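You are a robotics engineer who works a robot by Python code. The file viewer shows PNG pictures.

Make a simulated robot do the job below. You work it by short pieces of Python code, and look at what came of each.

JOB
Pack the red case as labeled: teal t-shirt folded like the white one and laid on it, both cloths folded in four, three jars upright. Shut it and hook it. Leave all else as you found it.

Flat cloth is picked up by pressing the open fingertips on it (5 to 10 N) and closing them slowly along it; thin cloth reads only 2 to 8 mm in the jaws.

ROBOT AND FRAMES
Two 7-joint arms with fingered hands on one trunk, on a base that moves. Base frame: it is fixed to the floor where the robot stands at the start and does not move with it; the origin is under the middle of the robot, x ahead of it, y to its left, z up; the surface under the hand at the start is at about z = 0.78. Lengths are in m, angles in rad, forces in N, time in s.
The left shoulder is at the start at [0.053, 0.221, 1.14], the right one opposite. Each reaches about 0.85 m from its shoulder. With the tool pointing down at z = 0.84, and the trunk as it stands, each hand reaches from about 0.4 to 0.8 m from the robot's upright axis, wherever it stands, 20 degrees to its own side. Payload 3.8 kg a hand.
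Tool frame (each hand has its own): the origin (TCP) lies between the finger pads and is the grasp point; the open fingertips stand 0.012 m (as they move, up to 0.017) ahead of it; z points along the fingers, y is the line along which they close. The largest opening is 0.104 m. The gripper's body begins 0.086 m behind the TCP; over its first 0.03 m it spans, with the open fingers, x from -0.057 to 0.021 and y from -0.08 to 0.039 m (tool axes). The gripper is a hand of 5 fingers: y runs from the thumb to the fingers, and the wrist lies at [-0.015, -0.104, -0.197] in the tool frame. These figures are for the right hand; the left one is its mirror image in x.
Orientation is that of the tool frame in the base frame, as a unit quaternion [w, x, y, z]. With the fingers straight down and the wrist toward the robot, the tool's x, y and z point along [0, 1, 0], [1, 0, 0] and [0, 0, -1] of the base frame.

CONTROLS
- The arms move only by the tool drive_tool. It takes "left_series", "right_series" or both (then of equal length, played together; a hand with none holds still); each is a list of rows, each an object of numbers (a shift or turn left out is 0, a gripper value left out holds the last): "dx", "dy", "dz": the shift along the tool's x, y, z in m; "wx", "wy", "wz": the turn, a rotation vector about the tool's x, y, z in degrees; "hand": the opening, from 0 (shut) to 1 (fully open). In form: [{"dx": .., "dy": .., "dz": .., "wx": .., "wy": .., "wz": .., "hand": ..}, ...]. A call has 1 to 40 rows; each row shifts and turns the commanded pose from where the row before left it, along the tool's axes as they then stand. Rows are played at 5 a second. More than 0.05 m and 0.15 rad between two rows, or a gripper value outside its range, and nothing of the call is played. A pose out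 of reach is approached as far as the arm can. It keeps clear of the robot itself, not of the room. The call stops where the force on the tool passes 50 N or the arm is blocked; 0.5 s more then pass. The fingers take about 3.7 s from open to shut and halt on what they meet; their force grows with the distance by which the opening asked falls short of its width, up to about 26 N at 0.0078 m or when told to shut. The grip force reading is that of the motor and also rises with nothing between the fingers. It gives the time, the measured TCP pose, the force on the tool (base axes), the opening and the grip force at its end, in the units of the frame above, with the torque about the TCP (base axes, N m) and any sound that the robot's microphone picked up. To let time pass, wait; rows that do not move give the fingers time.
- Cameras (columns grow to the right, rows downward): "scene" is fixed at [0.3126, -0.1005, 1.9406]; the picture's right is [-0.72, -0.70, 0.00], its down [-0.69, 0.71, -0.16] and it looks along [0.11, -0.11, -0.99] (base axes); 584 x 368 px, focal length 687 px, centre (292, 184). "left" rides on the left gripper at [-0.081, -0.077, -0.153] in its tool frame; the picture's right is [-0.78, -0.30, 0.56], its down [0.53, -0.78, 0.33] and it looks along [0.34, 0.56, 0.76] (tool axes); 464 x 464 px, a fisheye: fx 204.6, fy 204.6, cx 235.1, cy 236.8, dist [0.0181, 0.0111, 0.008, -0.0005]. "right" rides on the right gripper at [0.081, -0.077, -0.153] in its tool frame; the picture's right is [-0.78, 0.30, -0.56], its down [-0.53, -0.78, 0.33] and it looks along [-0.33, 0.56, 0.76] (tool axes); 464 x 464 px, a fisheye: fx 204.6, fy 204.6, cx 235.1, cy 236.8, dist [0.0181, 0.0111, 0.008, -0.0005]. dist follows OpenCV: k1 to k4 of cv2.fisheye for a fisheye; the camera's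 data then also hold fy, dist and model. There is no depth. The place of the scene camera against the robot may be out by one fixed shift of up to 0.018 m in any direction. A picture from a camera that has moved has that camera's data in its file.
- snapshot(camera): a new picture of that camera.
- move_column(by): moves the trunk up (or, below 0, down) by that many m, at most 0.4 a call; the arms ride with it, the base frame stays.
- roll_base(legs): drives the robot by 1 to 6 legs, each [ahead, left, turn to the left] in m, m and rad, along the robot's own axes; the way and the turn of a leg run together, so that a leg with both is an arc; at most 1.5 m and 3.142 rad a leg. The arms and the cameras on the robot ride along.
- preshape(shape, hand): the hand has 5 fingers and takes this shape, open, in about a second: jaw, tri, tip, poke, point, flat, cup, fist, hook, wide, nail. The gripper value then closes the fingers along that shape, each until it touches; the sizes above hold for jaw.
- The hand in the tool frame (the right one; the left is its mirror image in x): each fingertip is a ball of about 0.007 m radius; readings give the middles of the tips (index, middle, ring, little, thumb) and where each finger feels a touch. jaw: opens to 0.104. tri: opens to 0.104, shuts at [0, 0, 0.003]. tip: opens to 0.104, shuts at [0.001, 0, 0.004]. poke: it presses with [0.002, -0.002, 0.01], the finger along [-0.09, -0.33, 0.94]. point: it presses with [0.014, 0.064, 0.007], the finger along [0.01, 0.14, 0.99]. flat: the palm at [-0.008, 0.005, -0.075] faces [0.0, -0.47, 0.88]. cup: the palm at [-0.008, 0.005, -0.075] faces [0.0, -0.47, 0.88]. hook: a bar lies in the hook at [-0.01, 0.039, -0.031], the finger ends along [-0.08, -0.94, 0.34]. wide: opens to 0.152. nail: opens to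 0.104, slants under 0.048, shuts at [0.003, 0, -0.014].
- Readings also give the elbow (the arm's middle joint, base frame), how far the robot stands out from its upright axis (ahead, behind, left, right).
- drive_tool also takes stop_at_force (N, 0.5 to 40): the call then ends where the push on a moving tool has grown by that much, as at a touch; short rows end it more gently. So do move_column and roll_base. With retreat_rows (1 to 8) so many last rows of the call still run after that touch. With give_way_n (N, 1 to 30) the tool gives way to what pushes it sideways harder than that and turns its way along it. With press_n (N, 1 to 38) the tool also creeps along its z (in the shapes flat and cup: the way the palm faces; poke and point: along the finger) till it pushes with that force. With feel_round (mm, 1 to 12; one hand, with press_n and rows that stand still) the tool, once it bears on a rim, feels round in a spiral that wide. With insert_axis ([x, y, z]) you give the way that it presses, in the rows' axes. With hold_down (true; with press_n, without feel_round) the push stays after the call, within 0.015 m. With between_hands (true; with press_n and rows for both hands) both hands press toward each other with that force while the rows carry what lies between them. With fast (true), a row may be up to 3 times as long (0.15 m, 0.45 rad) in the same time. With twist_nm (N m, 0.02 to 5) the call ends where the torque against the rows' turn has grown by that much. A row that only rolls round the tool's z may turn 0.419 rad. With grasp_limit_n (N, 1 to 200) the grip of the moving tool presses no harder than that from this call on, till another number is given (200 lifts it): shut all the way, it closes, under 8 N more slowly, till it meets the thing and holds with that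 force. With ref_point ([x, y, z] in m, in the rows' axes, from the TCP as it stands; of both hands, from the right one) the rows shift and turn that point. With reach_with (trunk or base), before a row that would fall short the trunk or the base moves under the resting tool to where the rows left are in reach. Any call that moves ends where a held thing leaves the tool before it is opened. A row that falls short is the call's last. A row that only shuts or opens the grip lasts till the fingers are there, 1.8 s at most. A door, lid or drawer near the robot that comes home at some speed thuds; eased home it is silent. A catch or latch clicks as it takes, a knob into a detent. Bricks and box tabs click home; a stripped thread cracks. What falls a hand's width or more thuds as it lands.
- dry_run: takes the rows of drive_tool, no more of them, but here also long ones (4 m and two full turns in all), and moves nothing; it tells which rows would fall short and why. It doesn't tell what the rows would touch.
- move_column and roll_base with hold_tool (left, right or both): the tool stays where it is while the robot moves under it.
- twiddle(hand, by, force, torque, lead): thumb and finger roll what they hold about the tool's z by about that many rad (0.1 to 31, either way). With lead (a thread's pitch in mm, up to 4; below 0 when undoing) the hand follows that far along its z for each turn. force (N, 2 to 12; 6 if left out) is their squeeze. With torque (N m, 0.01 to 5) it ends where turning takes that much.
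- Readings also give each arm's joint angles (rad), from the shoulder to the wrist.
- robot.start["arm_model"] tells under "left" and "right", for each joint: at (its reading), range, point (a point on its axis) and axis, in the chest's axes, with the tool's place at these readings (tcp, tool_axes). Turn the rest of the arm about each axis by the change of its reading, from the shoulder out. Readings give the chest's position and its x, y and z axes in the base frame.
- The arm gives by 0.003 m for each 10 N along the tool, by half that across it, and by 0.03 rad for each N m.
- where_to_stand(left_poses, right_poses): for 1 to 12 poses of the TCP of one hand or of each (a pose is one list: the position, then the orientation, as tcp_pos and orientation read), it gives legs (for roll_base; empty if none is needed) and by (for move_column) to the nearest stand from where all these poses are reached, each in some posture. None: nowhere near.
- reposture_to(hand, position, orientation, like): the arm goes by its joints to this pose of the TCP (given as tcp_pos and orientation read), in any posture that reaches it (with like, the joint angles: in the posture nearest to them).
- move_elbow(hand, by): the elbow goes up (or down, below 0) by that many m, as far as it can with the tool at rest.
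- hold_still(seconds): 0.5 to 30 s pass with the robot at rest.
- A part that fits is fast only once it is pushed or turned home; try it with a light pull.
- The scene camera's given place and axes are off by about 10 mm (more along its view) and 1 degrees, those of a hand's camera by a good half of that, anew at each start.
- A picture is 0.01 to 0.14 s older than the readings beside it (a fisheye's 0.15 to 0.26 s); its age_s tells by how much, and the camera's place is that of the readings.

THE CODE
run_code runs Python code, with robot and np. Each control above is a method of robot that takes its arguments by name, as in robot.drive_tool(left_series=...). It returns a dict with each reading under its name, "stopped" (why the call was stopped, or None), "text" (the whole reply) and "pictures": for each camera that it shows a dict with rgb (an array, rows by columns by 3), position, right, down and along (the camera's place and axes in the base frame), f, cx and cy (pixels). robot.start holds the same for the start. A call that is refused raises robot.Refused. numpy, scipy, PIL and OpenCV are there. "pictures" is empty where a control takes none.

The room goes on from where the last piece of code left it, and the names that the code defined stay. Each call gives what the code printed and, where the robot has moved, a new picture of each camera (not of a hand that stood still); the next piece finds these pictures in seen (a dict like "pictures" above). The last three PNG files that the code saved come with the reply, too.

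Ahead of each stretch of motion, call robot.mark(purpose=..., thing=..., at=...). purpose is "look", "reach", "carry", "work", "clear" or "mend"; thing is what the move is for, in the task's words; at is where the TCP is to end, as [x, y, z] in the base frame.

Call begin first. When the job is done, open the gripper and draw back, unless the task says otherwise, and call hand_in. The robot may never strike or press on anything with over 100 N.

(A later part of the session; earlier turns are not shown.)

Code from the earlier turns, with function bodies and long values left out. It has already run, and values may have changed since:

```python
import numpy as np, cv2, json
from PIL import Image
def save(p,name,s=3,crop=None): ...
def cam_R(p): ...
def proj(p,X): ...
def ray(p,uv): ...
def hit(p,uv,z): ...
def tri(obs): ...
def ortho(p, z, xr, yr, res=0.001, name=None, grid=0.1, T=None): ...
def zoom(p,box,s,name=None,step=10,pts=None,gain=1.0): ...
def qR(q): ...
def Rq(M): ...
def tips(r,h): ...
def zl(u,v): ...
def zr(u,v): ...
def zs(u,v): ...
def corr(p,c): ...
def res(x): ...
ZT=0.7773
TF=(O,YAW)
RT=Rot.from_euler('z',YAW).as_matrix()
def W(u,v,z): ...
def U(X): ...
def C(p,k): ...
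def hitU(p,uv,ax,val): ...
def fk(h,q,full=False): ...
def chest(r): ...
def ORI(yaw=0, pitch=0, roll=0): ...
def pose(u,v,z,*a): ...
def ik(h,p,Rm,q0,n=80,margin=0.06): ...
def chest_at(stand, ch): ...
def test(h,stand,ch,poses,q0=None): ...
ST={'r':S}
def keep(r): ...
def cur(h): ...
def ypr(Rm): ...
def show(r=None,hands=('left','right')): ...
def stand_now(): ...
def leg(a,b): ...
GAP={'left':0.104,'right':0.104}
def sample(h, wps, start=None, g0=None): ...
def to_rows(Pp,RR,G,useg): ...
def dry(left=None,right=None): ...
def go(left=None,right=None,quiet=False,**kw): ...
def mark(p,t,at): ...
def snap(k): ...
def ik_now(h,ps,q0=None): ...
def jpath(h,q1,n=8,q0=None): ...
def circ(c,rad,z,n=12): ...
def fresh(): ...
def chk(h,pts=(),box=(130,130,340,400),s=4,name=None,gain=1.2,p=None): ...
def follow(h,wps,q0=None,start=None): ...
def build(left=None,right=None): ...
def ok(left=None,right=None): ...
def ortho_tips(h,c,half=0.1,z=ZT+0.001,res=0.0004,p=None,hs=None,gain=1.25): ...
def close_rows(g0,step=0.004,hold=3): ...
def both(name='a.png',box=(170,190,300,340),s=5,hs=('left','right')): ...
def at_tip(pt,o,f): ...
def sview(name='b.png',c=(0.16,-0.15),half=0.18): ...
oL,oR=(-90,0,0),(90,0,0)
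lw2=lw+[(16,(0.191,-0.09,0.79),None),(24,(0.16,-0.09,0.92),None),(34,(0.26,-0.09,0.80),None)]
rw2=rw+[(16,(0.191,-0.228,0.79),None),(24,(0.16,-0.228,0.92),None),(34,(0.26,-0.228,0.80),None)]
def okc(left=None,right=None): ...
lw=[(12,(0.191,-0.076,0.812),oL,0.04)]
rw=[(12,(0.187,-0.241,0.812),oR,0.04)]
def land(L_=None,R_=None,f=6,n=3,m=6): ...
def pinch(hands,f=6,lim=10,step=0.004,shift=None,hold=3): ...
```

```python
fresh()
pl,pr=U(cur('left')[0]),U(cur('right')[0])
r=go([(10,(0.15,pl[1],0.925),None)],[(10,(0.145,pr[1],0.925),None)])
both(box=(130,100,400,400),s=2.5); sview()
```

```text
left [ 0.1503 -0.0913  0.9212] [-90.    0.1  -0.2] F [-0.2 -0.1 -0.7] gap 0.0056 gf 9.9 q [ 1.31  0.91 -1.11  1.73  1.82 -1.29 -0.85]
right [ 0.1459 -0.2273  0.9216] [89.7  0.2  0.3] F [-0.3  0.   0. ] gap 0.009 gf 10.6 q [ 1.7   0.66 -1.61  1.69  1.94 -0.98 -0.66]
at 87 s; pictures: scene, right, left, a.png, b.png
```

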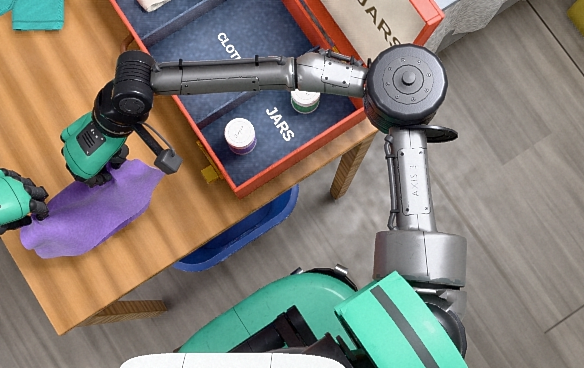

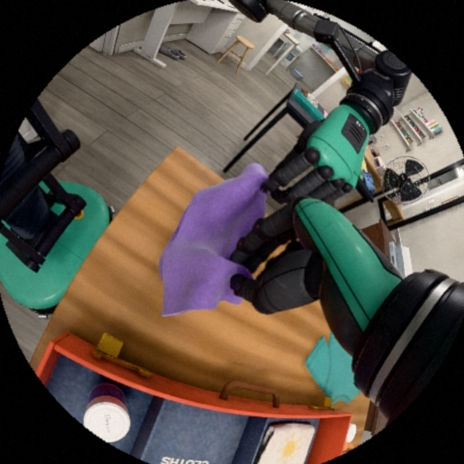

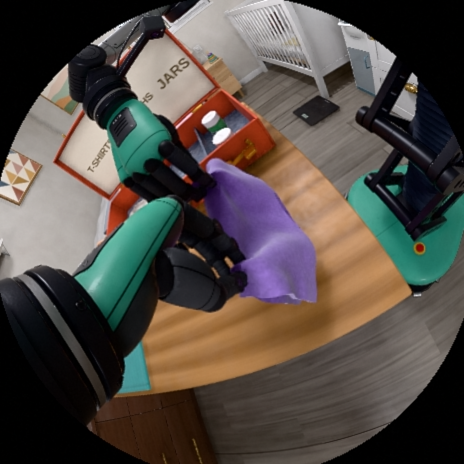

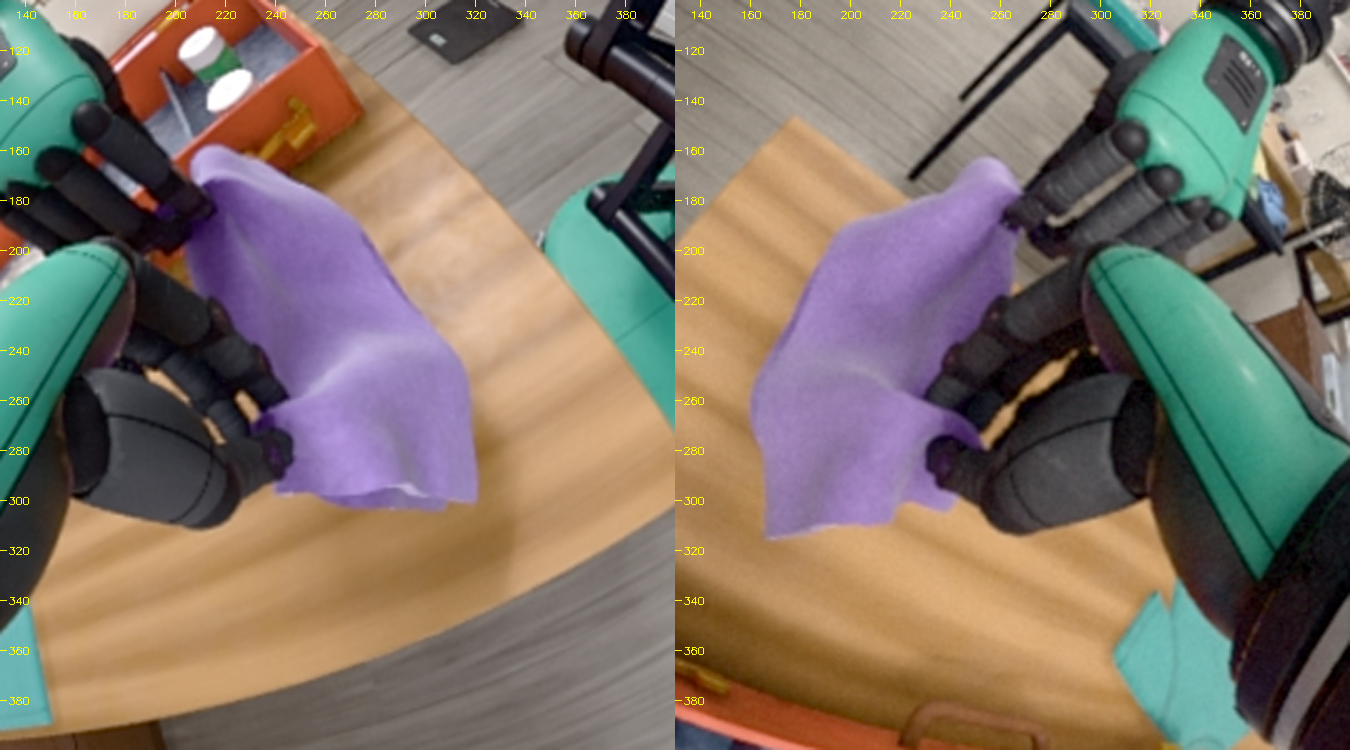

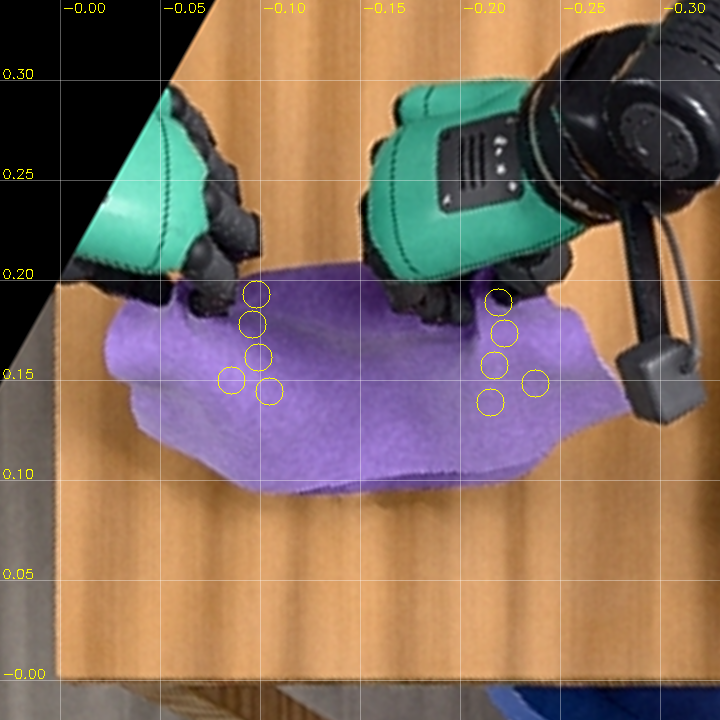

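```python
fresh()
pl,pr=U(cur('left')[0]),U(cur('right')[0])
lw=[(4,(0.15,pl[1],0.885),None),(11,(0.215,pl[1]+0.002,0.815),None),(15,(0.245,pl[1]+0.003,0.798),None)]
rw=[(4,(0.146,pr[1],0.885),None),(11,(0.211,pr[1]-0.002,0.815),None),(15,(0.241,pr[1]-0.003,0.797),None)]
mark('work','purple cloth',rw[-1][1])
r=go(lw,rw)
both(box=(130,100,400,400),s=2.5); sview()
```

```text
left [ 0.2453 -0.0886  0.7986] [-90.    0.   -0.2] F [-1.1 -0.1 -0.2] gap 0.0053 gf 10.6 q [ 1.24  0.57 -1.15  1.09  1.75 -1.26 -1.24]
right [ 0.241  -0.2298  0.7977] [89.7 -0.3  0.3] F [-0.9  0.3  0.8] gap 0.009 gf 10.2 q [ 1.47  0.36 -1.6   1.05  2.   -0.99 -1.09]
at 91 s; pictures: scene, right, left, a.png, b.png
```

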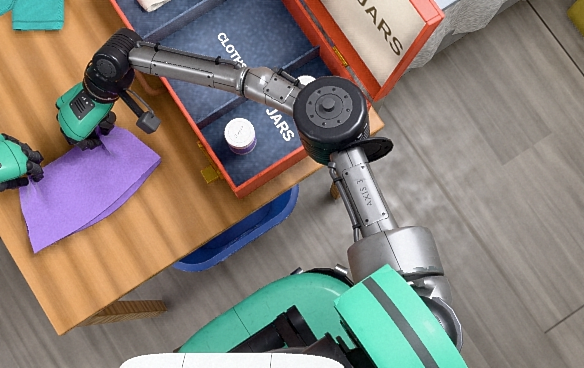

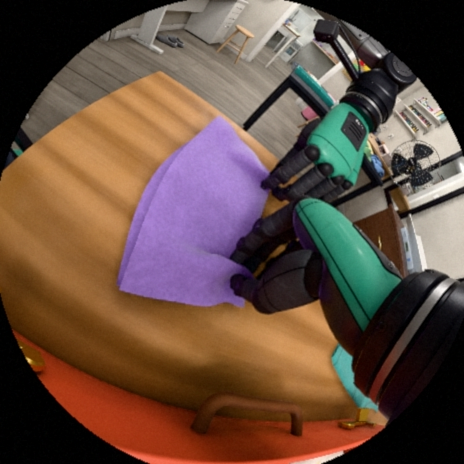

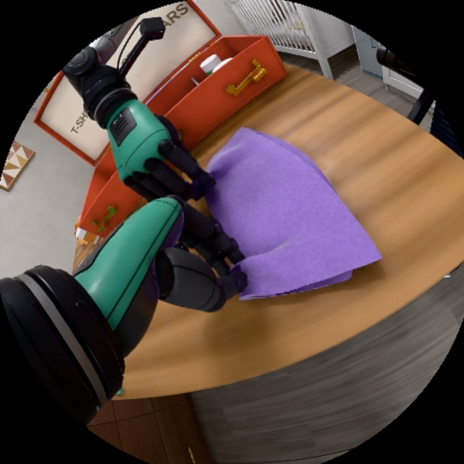

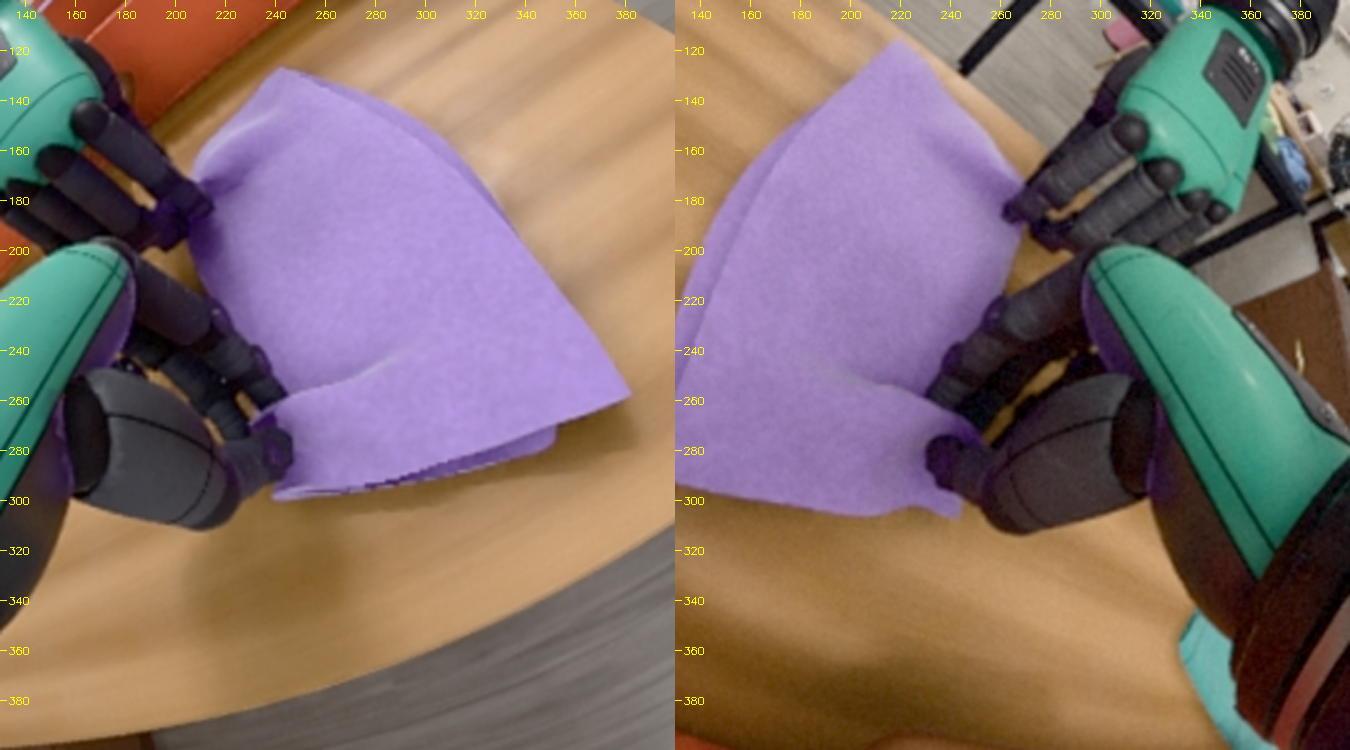

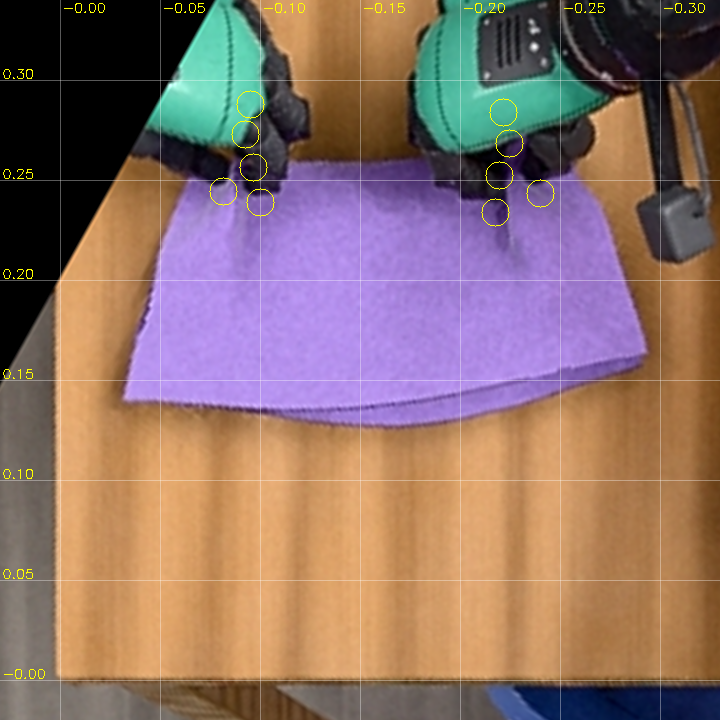

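```python
fresh()
pl,pr=U(cur('left')[0]),U(cur('right')[0])
GAP['left']=0.006;GAP['right']=0.009
lw=[(2,(pl[0],pl[1],0.7925),None,0.006),(9,(pl[0],pl[1]+0.016,0.7925),None,0.038),(10,None),(13,(pl[0],pl[1]+0.018,0.83),None)]
rw=[(2,(pr[0],pr[1],0.7915),None,0.009),(9,(pr[0],pr[1]-0.015,0.7915),None,0.039),(10,None),(13,(pr[0],pr[1]-0.015,0.83),None)]
mark('clear','purple cloth',rw[-1][1])
r=go(lw,rw)
zoom(snap('left'),(190,110,420,360),4,'a.png',20,None,1.1); sview()
```

```text
left [ 0.2453 -0.0705  0.8293] [-90.   -0.1  -0.2] F [-0.3 -0.1 -0.8] gap 0.0358 gf 0.1 q [ 1.28  0.63 -1.16  1.14  1.79 -1.3  -1.22]
right [ 0.2408 -0.2451  0.8294] [90.1 -0.1  0.1] F [-0.6  0.4  0.3] gap 0.04 gf 0.0 q [ 1.53  0.43 -1.6   1.13  2.03 -1.02 -1.07]
at 94 s; pictures: scene, right, left, a.png, b.png
```

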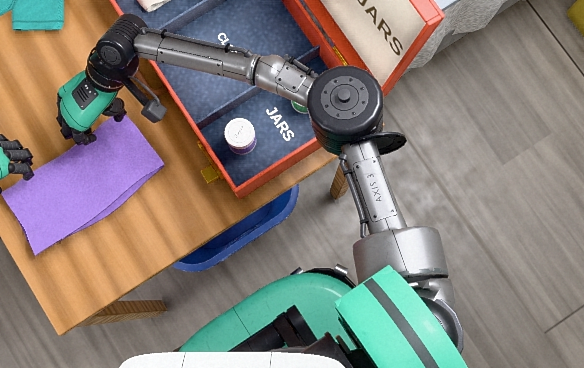

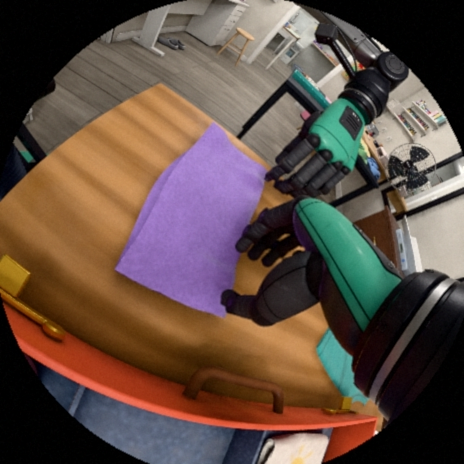

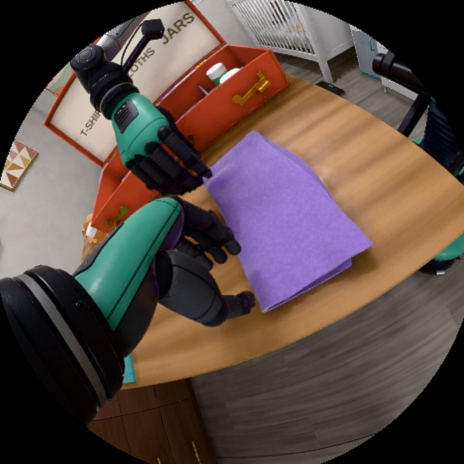

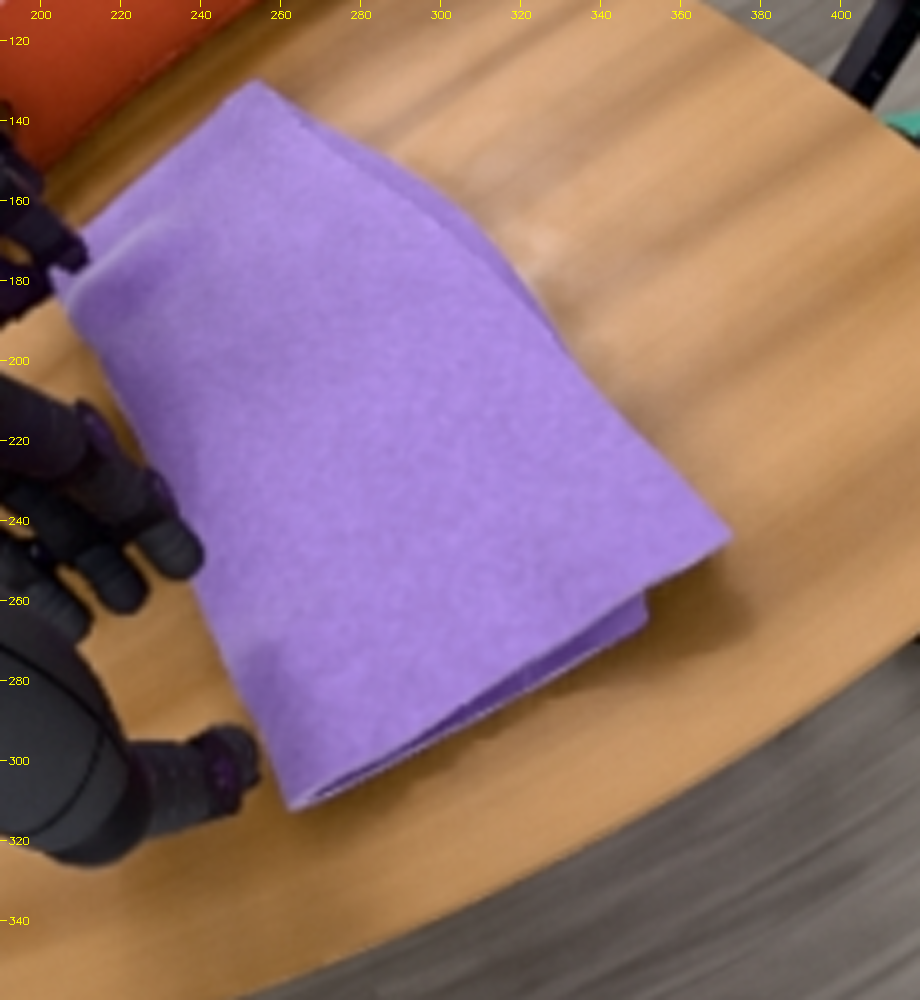

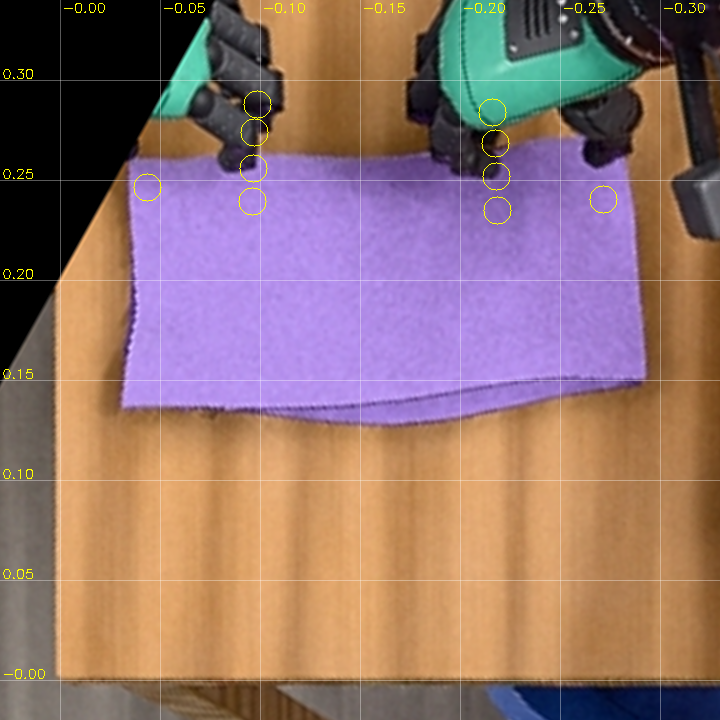

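```python
fresh()
lw=[(8,(0.20,0.03,0.90),(-70,0,0),0.04)]
rw=[(2,None),(8,(0.196,-0.163,0.812),(90,0,0),0.046)]
mark('reach','purple cloth',(0.196,-0.163,0.792))
r=go(lw,rw)
Image.fromarray(ortho_tips('right',(0.2,-0.16),0.15,z=ZT+0.006,p=snap('right'))).save('a.png')
```

```text
left [0.2003 0.0297 0.8998] [-69.9   0.1   0.2] F [-0.3  0.  -0.9] gap 0.0386 gf 0.0 q [ 1.25  1.08 -1.07  1.58  1.83 -1.19 -0.86]
right [ 0.196  -0.1635  0.8119] [90.2  0.1  0.2] F [-0.4  0.2  0.7] gap 0.0462 gf 0.1 q [ 1.53  0.33 -1.67  1.25  1.94 -0.87 -0.86]
at 96 s; pictures: scene, right, left, a.png
```

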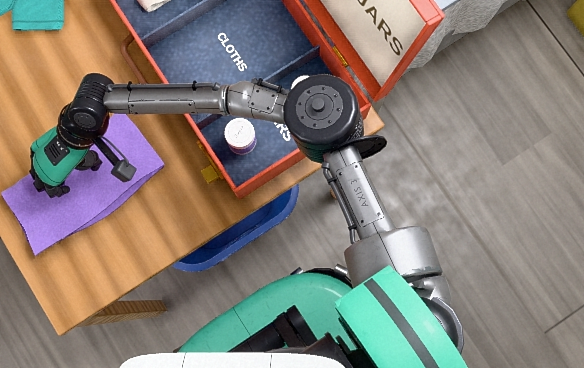

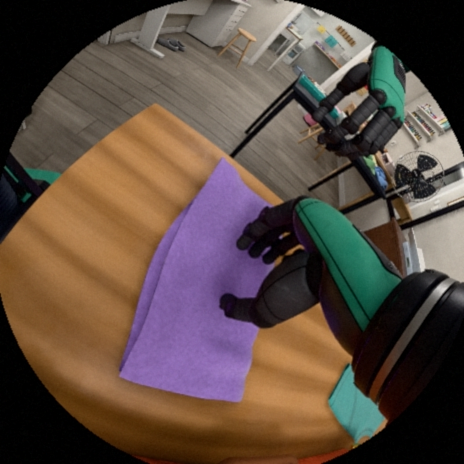

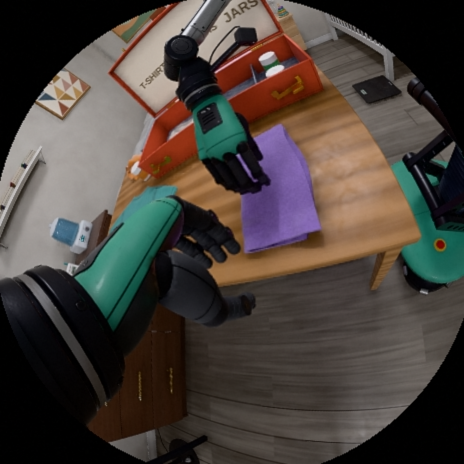

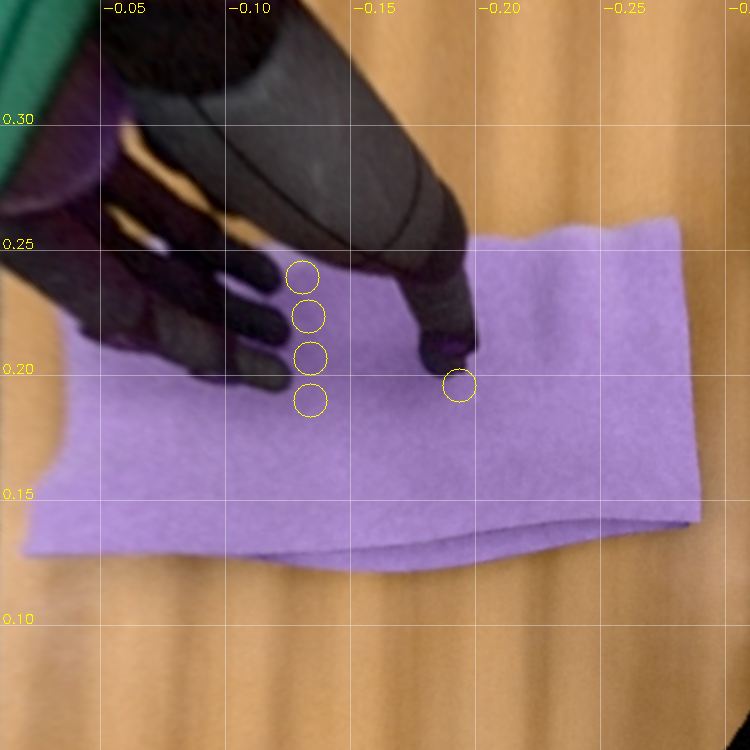

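```python
fresh()
r=land(None,(0.187,-0.163,0.797),f=7,m=5)
mark('work','purple cloth',(0.187,-0.163,0.95))
r=pinch(['right'],f=7,lim=12)
if r['right_finger_force']>5:
    r=go(None,[(10,(0.19,-0.17,0.95),None)])
    zoom(snap('left'),(150,80,380,310),4,'a.png',20,None,1.1); both('b.png',hs=['right'],box=(130,170,340,400),s=3)
```

```text
right [ 0.1874 -0.1626  0.7914] [90.1  0.3  0.2] F [-0.1 -0.   7.1] gap 0.0434 gf 0.1 q [ 1.49  0.33 -1.68  1.26  1.91 -0.84 -0.86]
right [ 0.1872 -0.1609  0.7897] [90.2  0.5  0. ] F [-0.8  0.8  7. ] gap 0.0168 gf 11.9 q [ 1.48  0.33 -1.68  1.25  1.91 -0.84 -0.86]
right tips [0.0061, 0.0131, 0.0026] [-0.0103, 0.0143, 0.0026] [-0.0003, -0.0073, -0.0006]
right [ 0.1908 -0.1706  0.9463] [89.7  0.3  0.2] F [-0.1 -0.1  0.1] gap 0.0165 gf 12.5 q [ 1.73  0.41 -1.58  1.39  1.98 -1.04 -0.7 ]
at 105 s; pictures: scene, right, a.png, b.png
```

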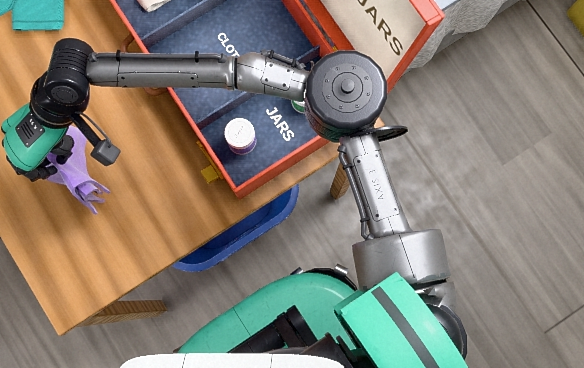

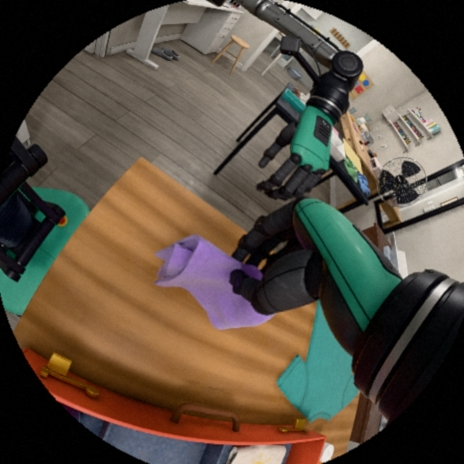

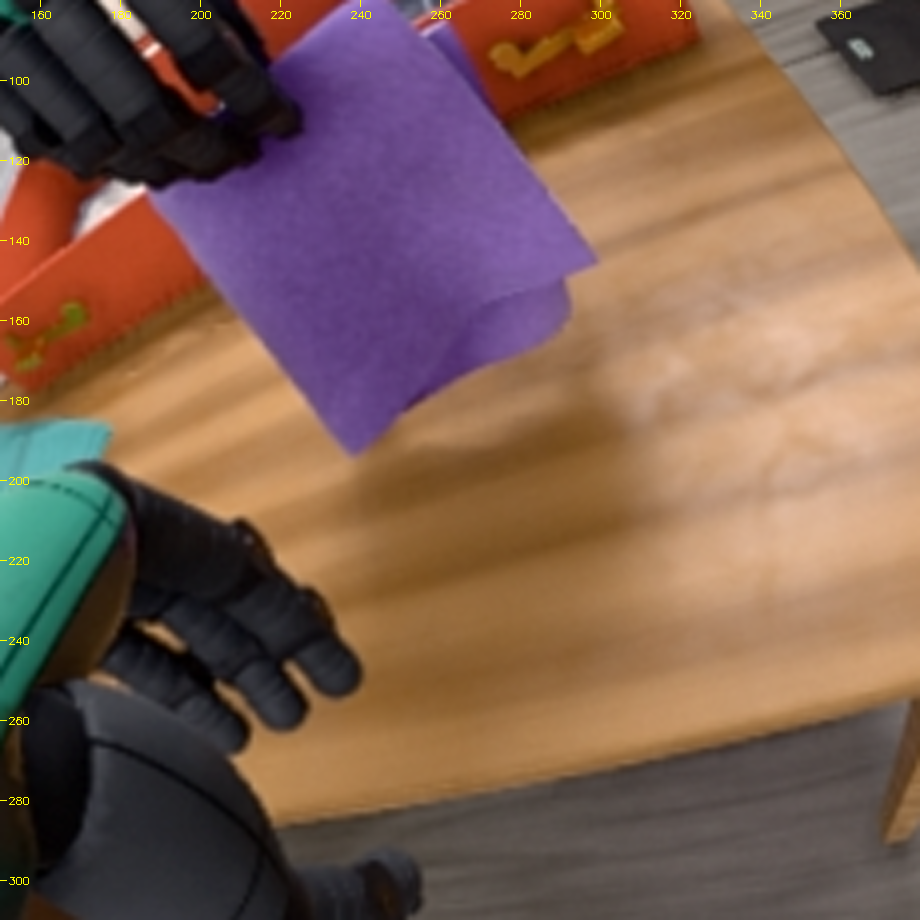

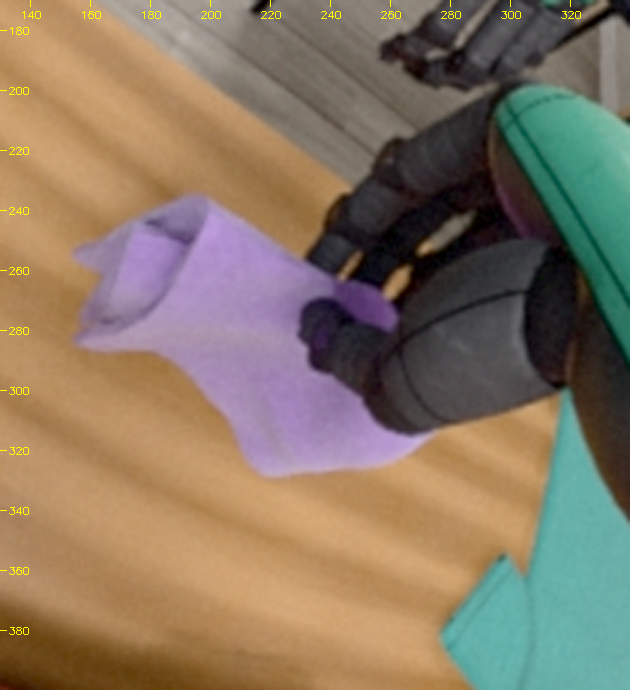

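```python
fresh()
pS=snap('scene'); pL=snap('left'); pR=snap('right')
Image.fromarray(np.hstack([zoom(pS,(40,140,130,230),8,None,10,None,1.0),zoom(pR,(140,220,230,310),8,None,10,None,1.0)])).save('a.png')
zoom(pL,(180,50,320,210),7,'b.png',10,None,1.3)
```

```text
at 106 s; pictures: a.png, b.png
```

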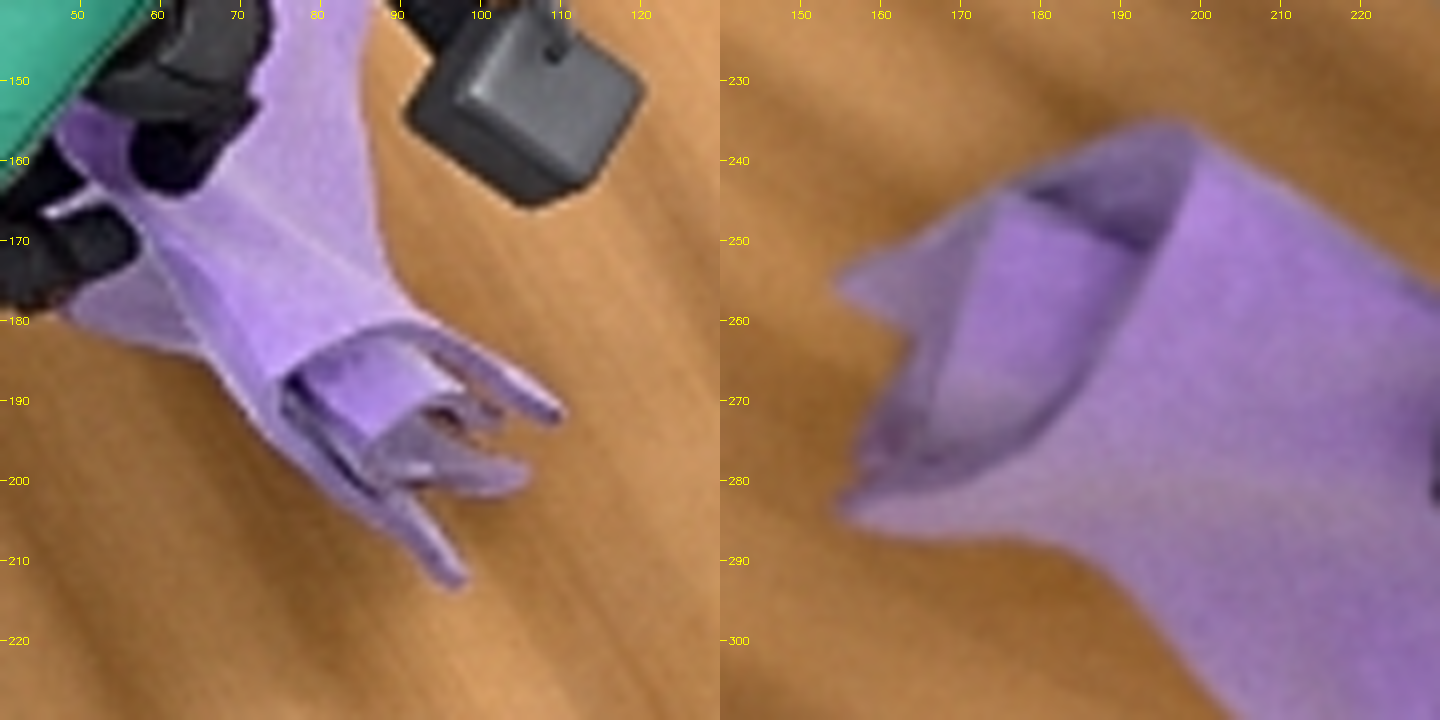

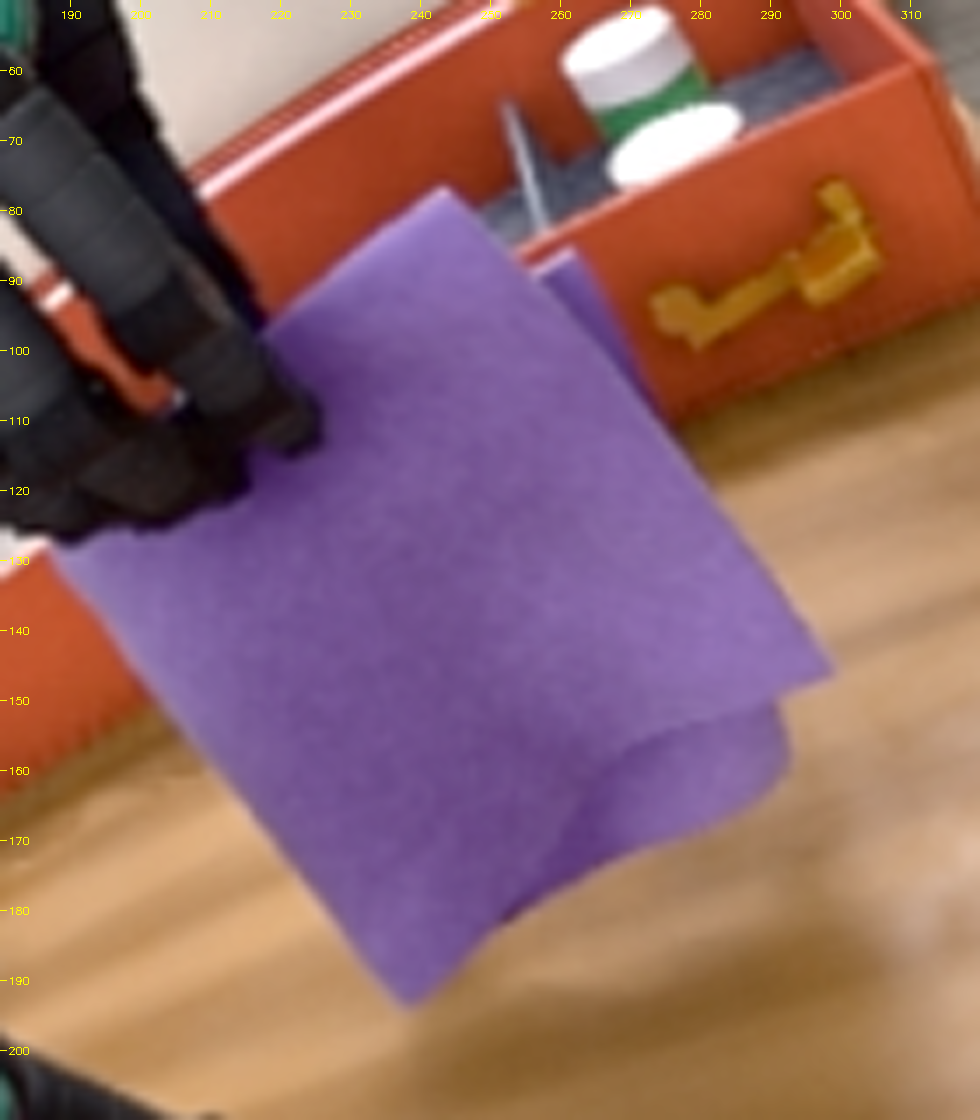

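```python
def box_d(X,c,ax,half):
    d=np.abs((X-c)@ax)-half; return np.linalg.norm(np.maximum(d,0),axis=-1)+np.minimum(d.max(-1),0)
LID={'ang':100.}
def lid_box(ang=None):
    a=np.radians(LID['ang'] if ang is None else ang); e1=np.array([0,np.cos(a),np.sin(a)]); e2=np.array([0,-np.sin(a),np.cos(a)])
    hinge=np.array([0.303,-0.629,0.861]); return hinge+e1*0.132+e2*0.016,np.array([[1,0,0],e1,e2]).T,np.array([0.277,0.132,0.016])
def arm_spheres(h,q,ch=None):
    c,Rc_=ch or chest(ST['r']); p,Rm,pts,_=fk(h,q,True); pts=U(c+pts@Rc_.T); p=U(c+Rc_@p); Rt=RT.T@Rc_@Rm; sx=1 if h=='right' else -1
    S_=[];r_=[];n_=[]
    def seg(a,b,r,n,k=6):
        for s in np.linspace(0,1,k): S_.append(a+(b-a)*s); r_.append(r); n_.append(n)
    seg(pts[1],pts[3],0.05,'upper'); seg(pts[3],pts[3],0.075,'elbow',1); seg(pts[3],pts[5],0.04,'fore',9); seg(pts[5],pts[6],0.045,'wrist',2)
    T=lambda x,y,z:p+Rt@np.array([sx*x,y,z])
    seg(T(-0.015,-0.08,-0.17),T(-0.017,-0.015,-0.09),0.042,'palm',4); seg(T(0.088,-0.085,-0.165),T(0.088,-0.085,-0.165),0.027,'cam',1)
    return np.array(S_),np.array(r_),n_
def clear(h,wps,q0=None,step=2,ch=None):
    out=follow(h,wps,q0); lb=lid_box(); cb=(np.array([0.303,-0.4965,0.8185]),np.eye(3),np.array([0.275,0.1285,0.0415]))
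    for i,(q,e) in list(enumerate(out))[::step]:
        X,r_,n_=arm_spheres(h,q); d=box_d(X,*lb)-r_; d2=box_d(X,*cb)-r_
        print(i,q.round(2),'err %.3f'%e,'lid %.3f %s'%(d.min(),n_[d.argmin()]),'case %.3f %s'%(d2.min(),n_[d2.argmin()]))
rw=[(6,(0.22,-0.27,1.01),(90,-8,0)),(14,(0.258,-0.52,1.0),(90,-30,0)),(19,(0.26,-0.572,0.915),(90,-33,0)),(27,(0.26,-0.495,0.825),(90,-25,0)),(31,(0.26,-0.465,0.803),(90,-20,0))]
print(okc(None,rw)); clear('right',rw)
```

```text
True
0 [ 1.73  0.41 -1.58  1.39  1.98 -1.04 -0.7 ] err 0.000 lid 0.072 elbow case 0.210 elbow
2 [ 1.76  0.43 -1.57  1.38  2.   -1.1  -0.71] err 0.000 lid 0.069 elbow case 0.214 palm
4 [ 1.82  0.47 -1.56  1.34  2.02 -1.22 -0.74] err 0.000 lid 0.066 elbow case 0.219 palm
6 [ 1.86  0.5  -1.56  1.29  2.03 -1.32 -0.8 ] err 0.000 lid 0.062 elbow case 0.217 palm
8 [ 1.89  0.56 -1.59  1.25  2.   -1.41 -0.88] err 0.000 lid 0.055 elbow case 0.203 palm
10 [ 1.92  0.61 -1.63  1.19  1.95 -1.51 -0.98] err 0.000 lid 0.050 elbow case 0.195 palm
12 [ 1.94  0.66 -1.68  1.12  1.88 -1.58 -1.1 ] err 0.000 lid 0.047 elbow case 0.190 palm
14 [ 1.94  0.68 -1.71  1.06  1.83 -1.61 -1.19] err 0.000 lid 0.045 elbow case 0.183 palm
16 [ 1.91  0.72 -1.73  1.05  1.81 -1.58 -1.24] err 0.000 lid 0.037 elbow case 0.158 palm
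18 [ 1.84  0.74 -1.76  1.05  1.78 -1.51 -1.28] err 0.000 lid 0.027 elbow case 0.114 palm
20 [ 1.79  0.74 -1.77  1.04  1.77 -1.45 -1.29] err 0.000 lid 0.022 elbow case 0.084 palm
22 [ 1.74  0.73 -1.76  1.05  1.79 -1.39 -1.28] err 0.000 lid 0.019 elbow case 0.059 palm
24 [ 1.7   0.7  -1.76  1.05  1.8  -1.34 -1.26] err 0.000 lid 0.019 elbow case 0.036 palm
26 [ 1.66  0.67 -1.75  1.05  1.82 -1.3  -1.24] err 0.000 lid 0.020 elbow case 0.018 palm
28 [ 1.62  0.65 -1.73  1.03  1.85 -1.26 -1.25] err 0.000 lid 0.021 elbow case 0.004 palm
30 [ 1.59  0.63 -1.71  1.02  1.88 -1.23 -1.26] err 0.000 lid 0.023 elbow case -0.007 palm
at 106 s; pictures: scene
```

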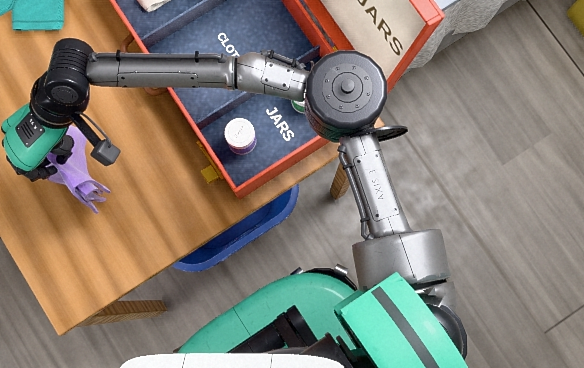

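```python
mark('carry','purple cloth',(0.26,-0.465,0.803))
rw=[(6,(0.215,-0.27,1.015),(90,-8,0)),(15,(0.256,-0.52,1.005),(90,-30,0)),(21,(0.257,-0.565,0.918),(90,-33,0))]
r=go(None,rw); print(U(r['right_elbow']))
both('a.png',hs=['right'],box=(60,120,340,420),s=3); sview(c=(0.24,-0.5))
```

```text
right [ 0.2579 -0.5647  0.9209] [ 90.1 -33.2  -0.3] F [-0.1  0.5  0.2] gap 0.0036 gf 12.1 q [ 1.83  0.75 -1.76  1.09  1.76 -1.48 -1.26]
[-0.0485 -0.6201  1.1601]
at 112 s; pictures: scene, right, a.png, b.png
```

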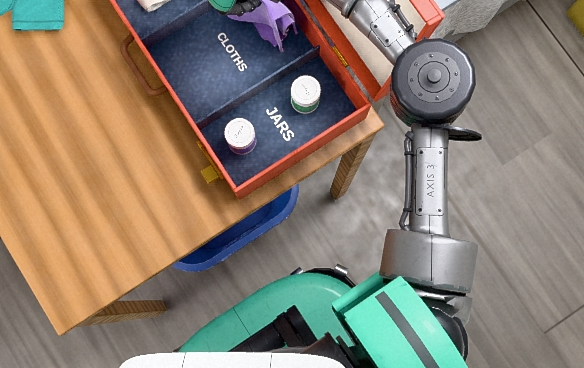

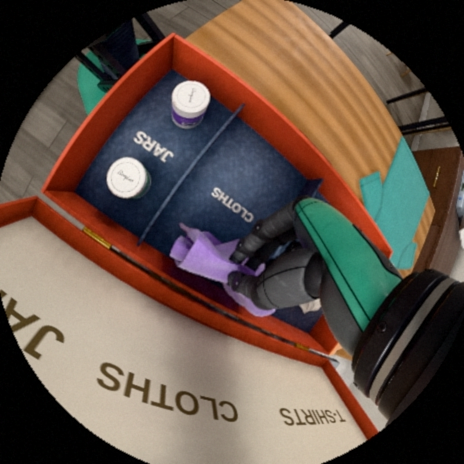

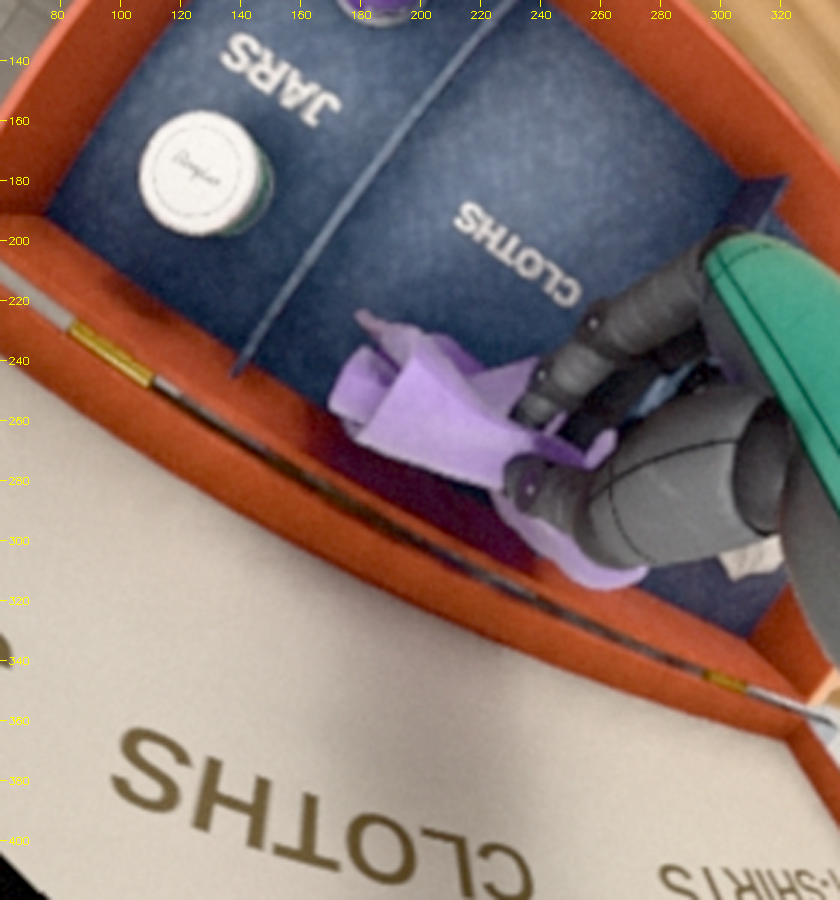

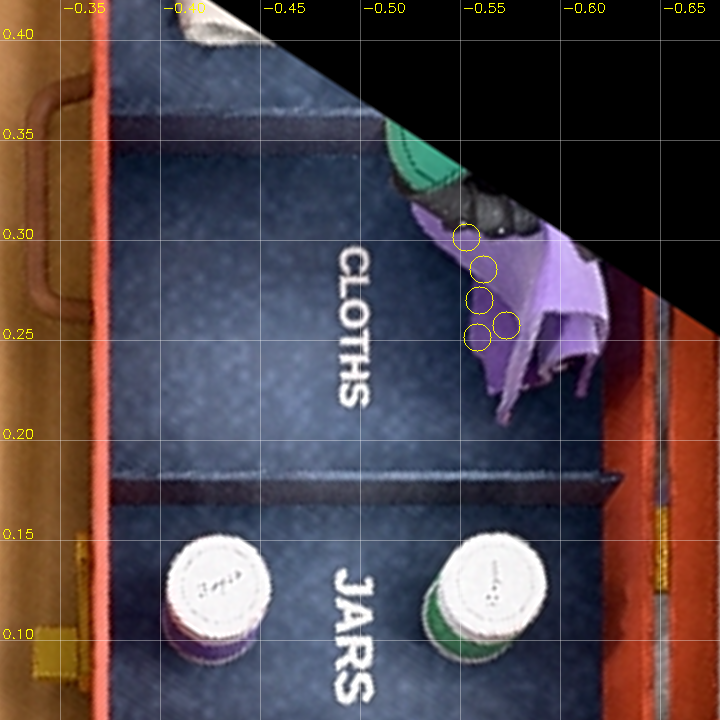

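```python
fresh()
rw=[(2,(0.256,-0.56,0.903),None),(10,(0.255,-0.49,0.83),(90,-26,0)),(15,(0.255,-0.46,0.805),(90,-18,0))]
r=go(None,rw,grasp_limit_n=8)
both('a.png',hs=['right'],box=(60,120,340,420),s=3); sview(c=(0.24,-0.5))
```

```text
right [ 0.2548 -0.4601  0.8049] [ 89.7 -18.   -0.1] F [-0.3 -0.8  0.5] gap 0.0039 gf 7.6 q [ 1.57  0.66 -1.68  1.07  1.89 -1.22 -1.25]
at 115 s; pictures: scene, right, a.png, b.png
```

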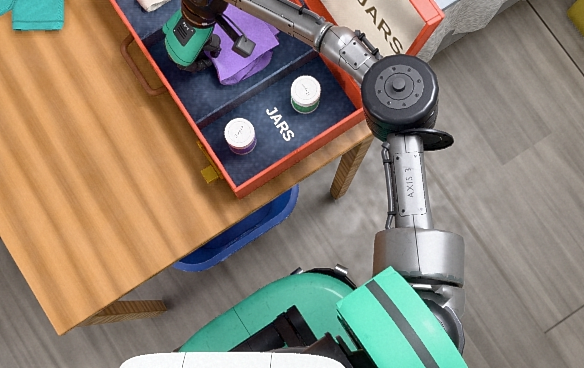

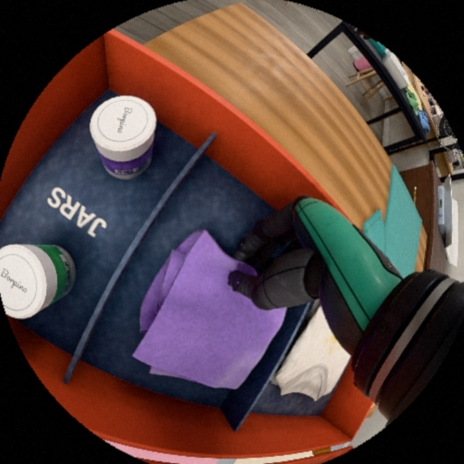

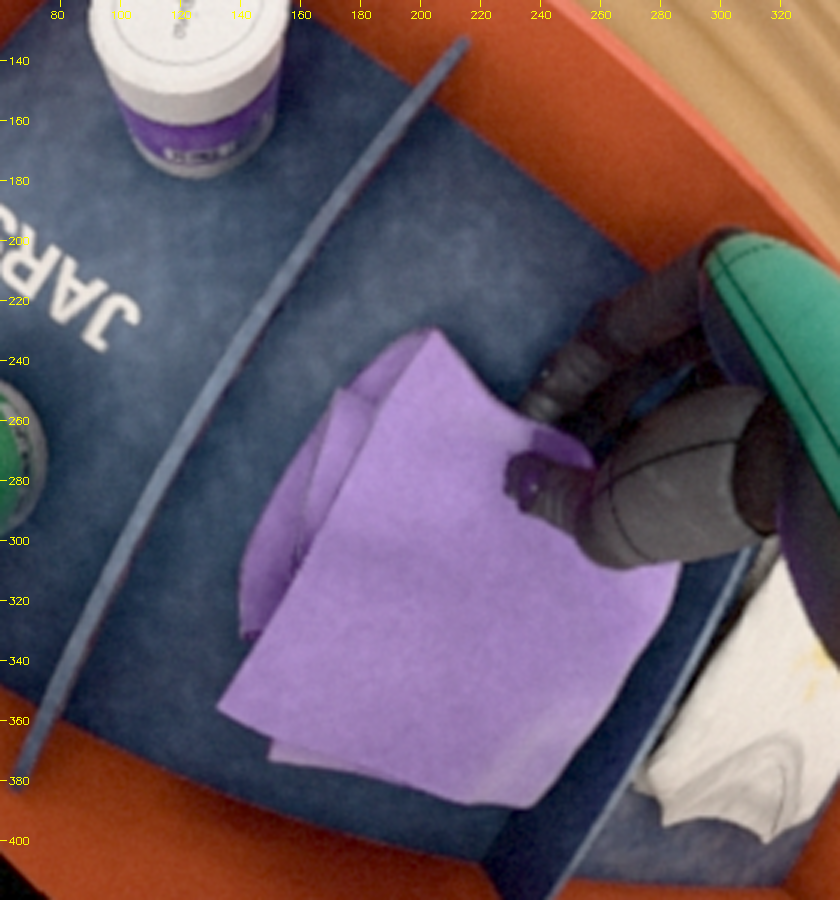

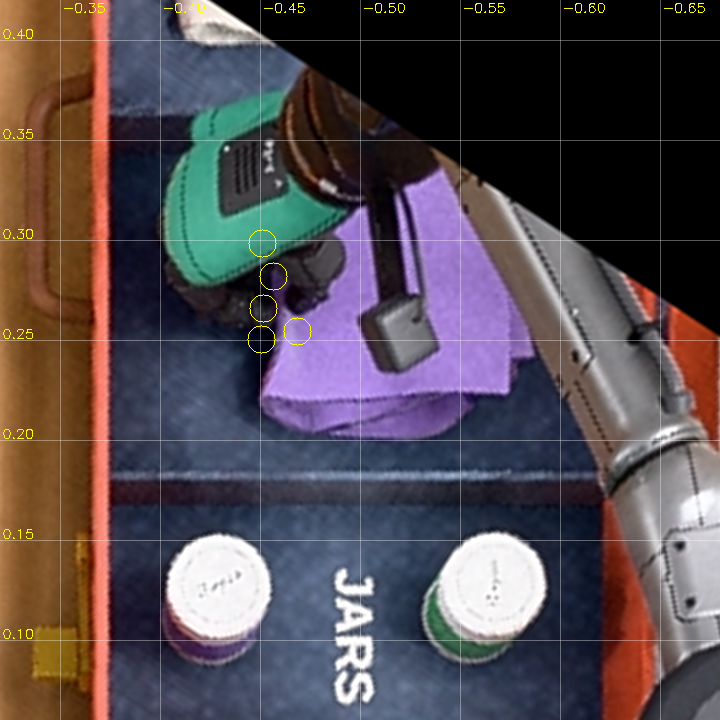

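```python
fresh()
pS=snap('scene'); pR=snap('right')
Image.fromarray(np.hstack([zoom(pS,(205,15,295,105),9,None,10,None,1.2),zoom(pR,(120,220,220,400),4.5,None,10,None,1.4)])).save('a.png')
ortho(pR,0.788,(0.17,0.37),(-0.63,-0.40),0.0003,'b.png',0.02,TF)
```

```text
at 115 s; pictures: a.png, b.png
```

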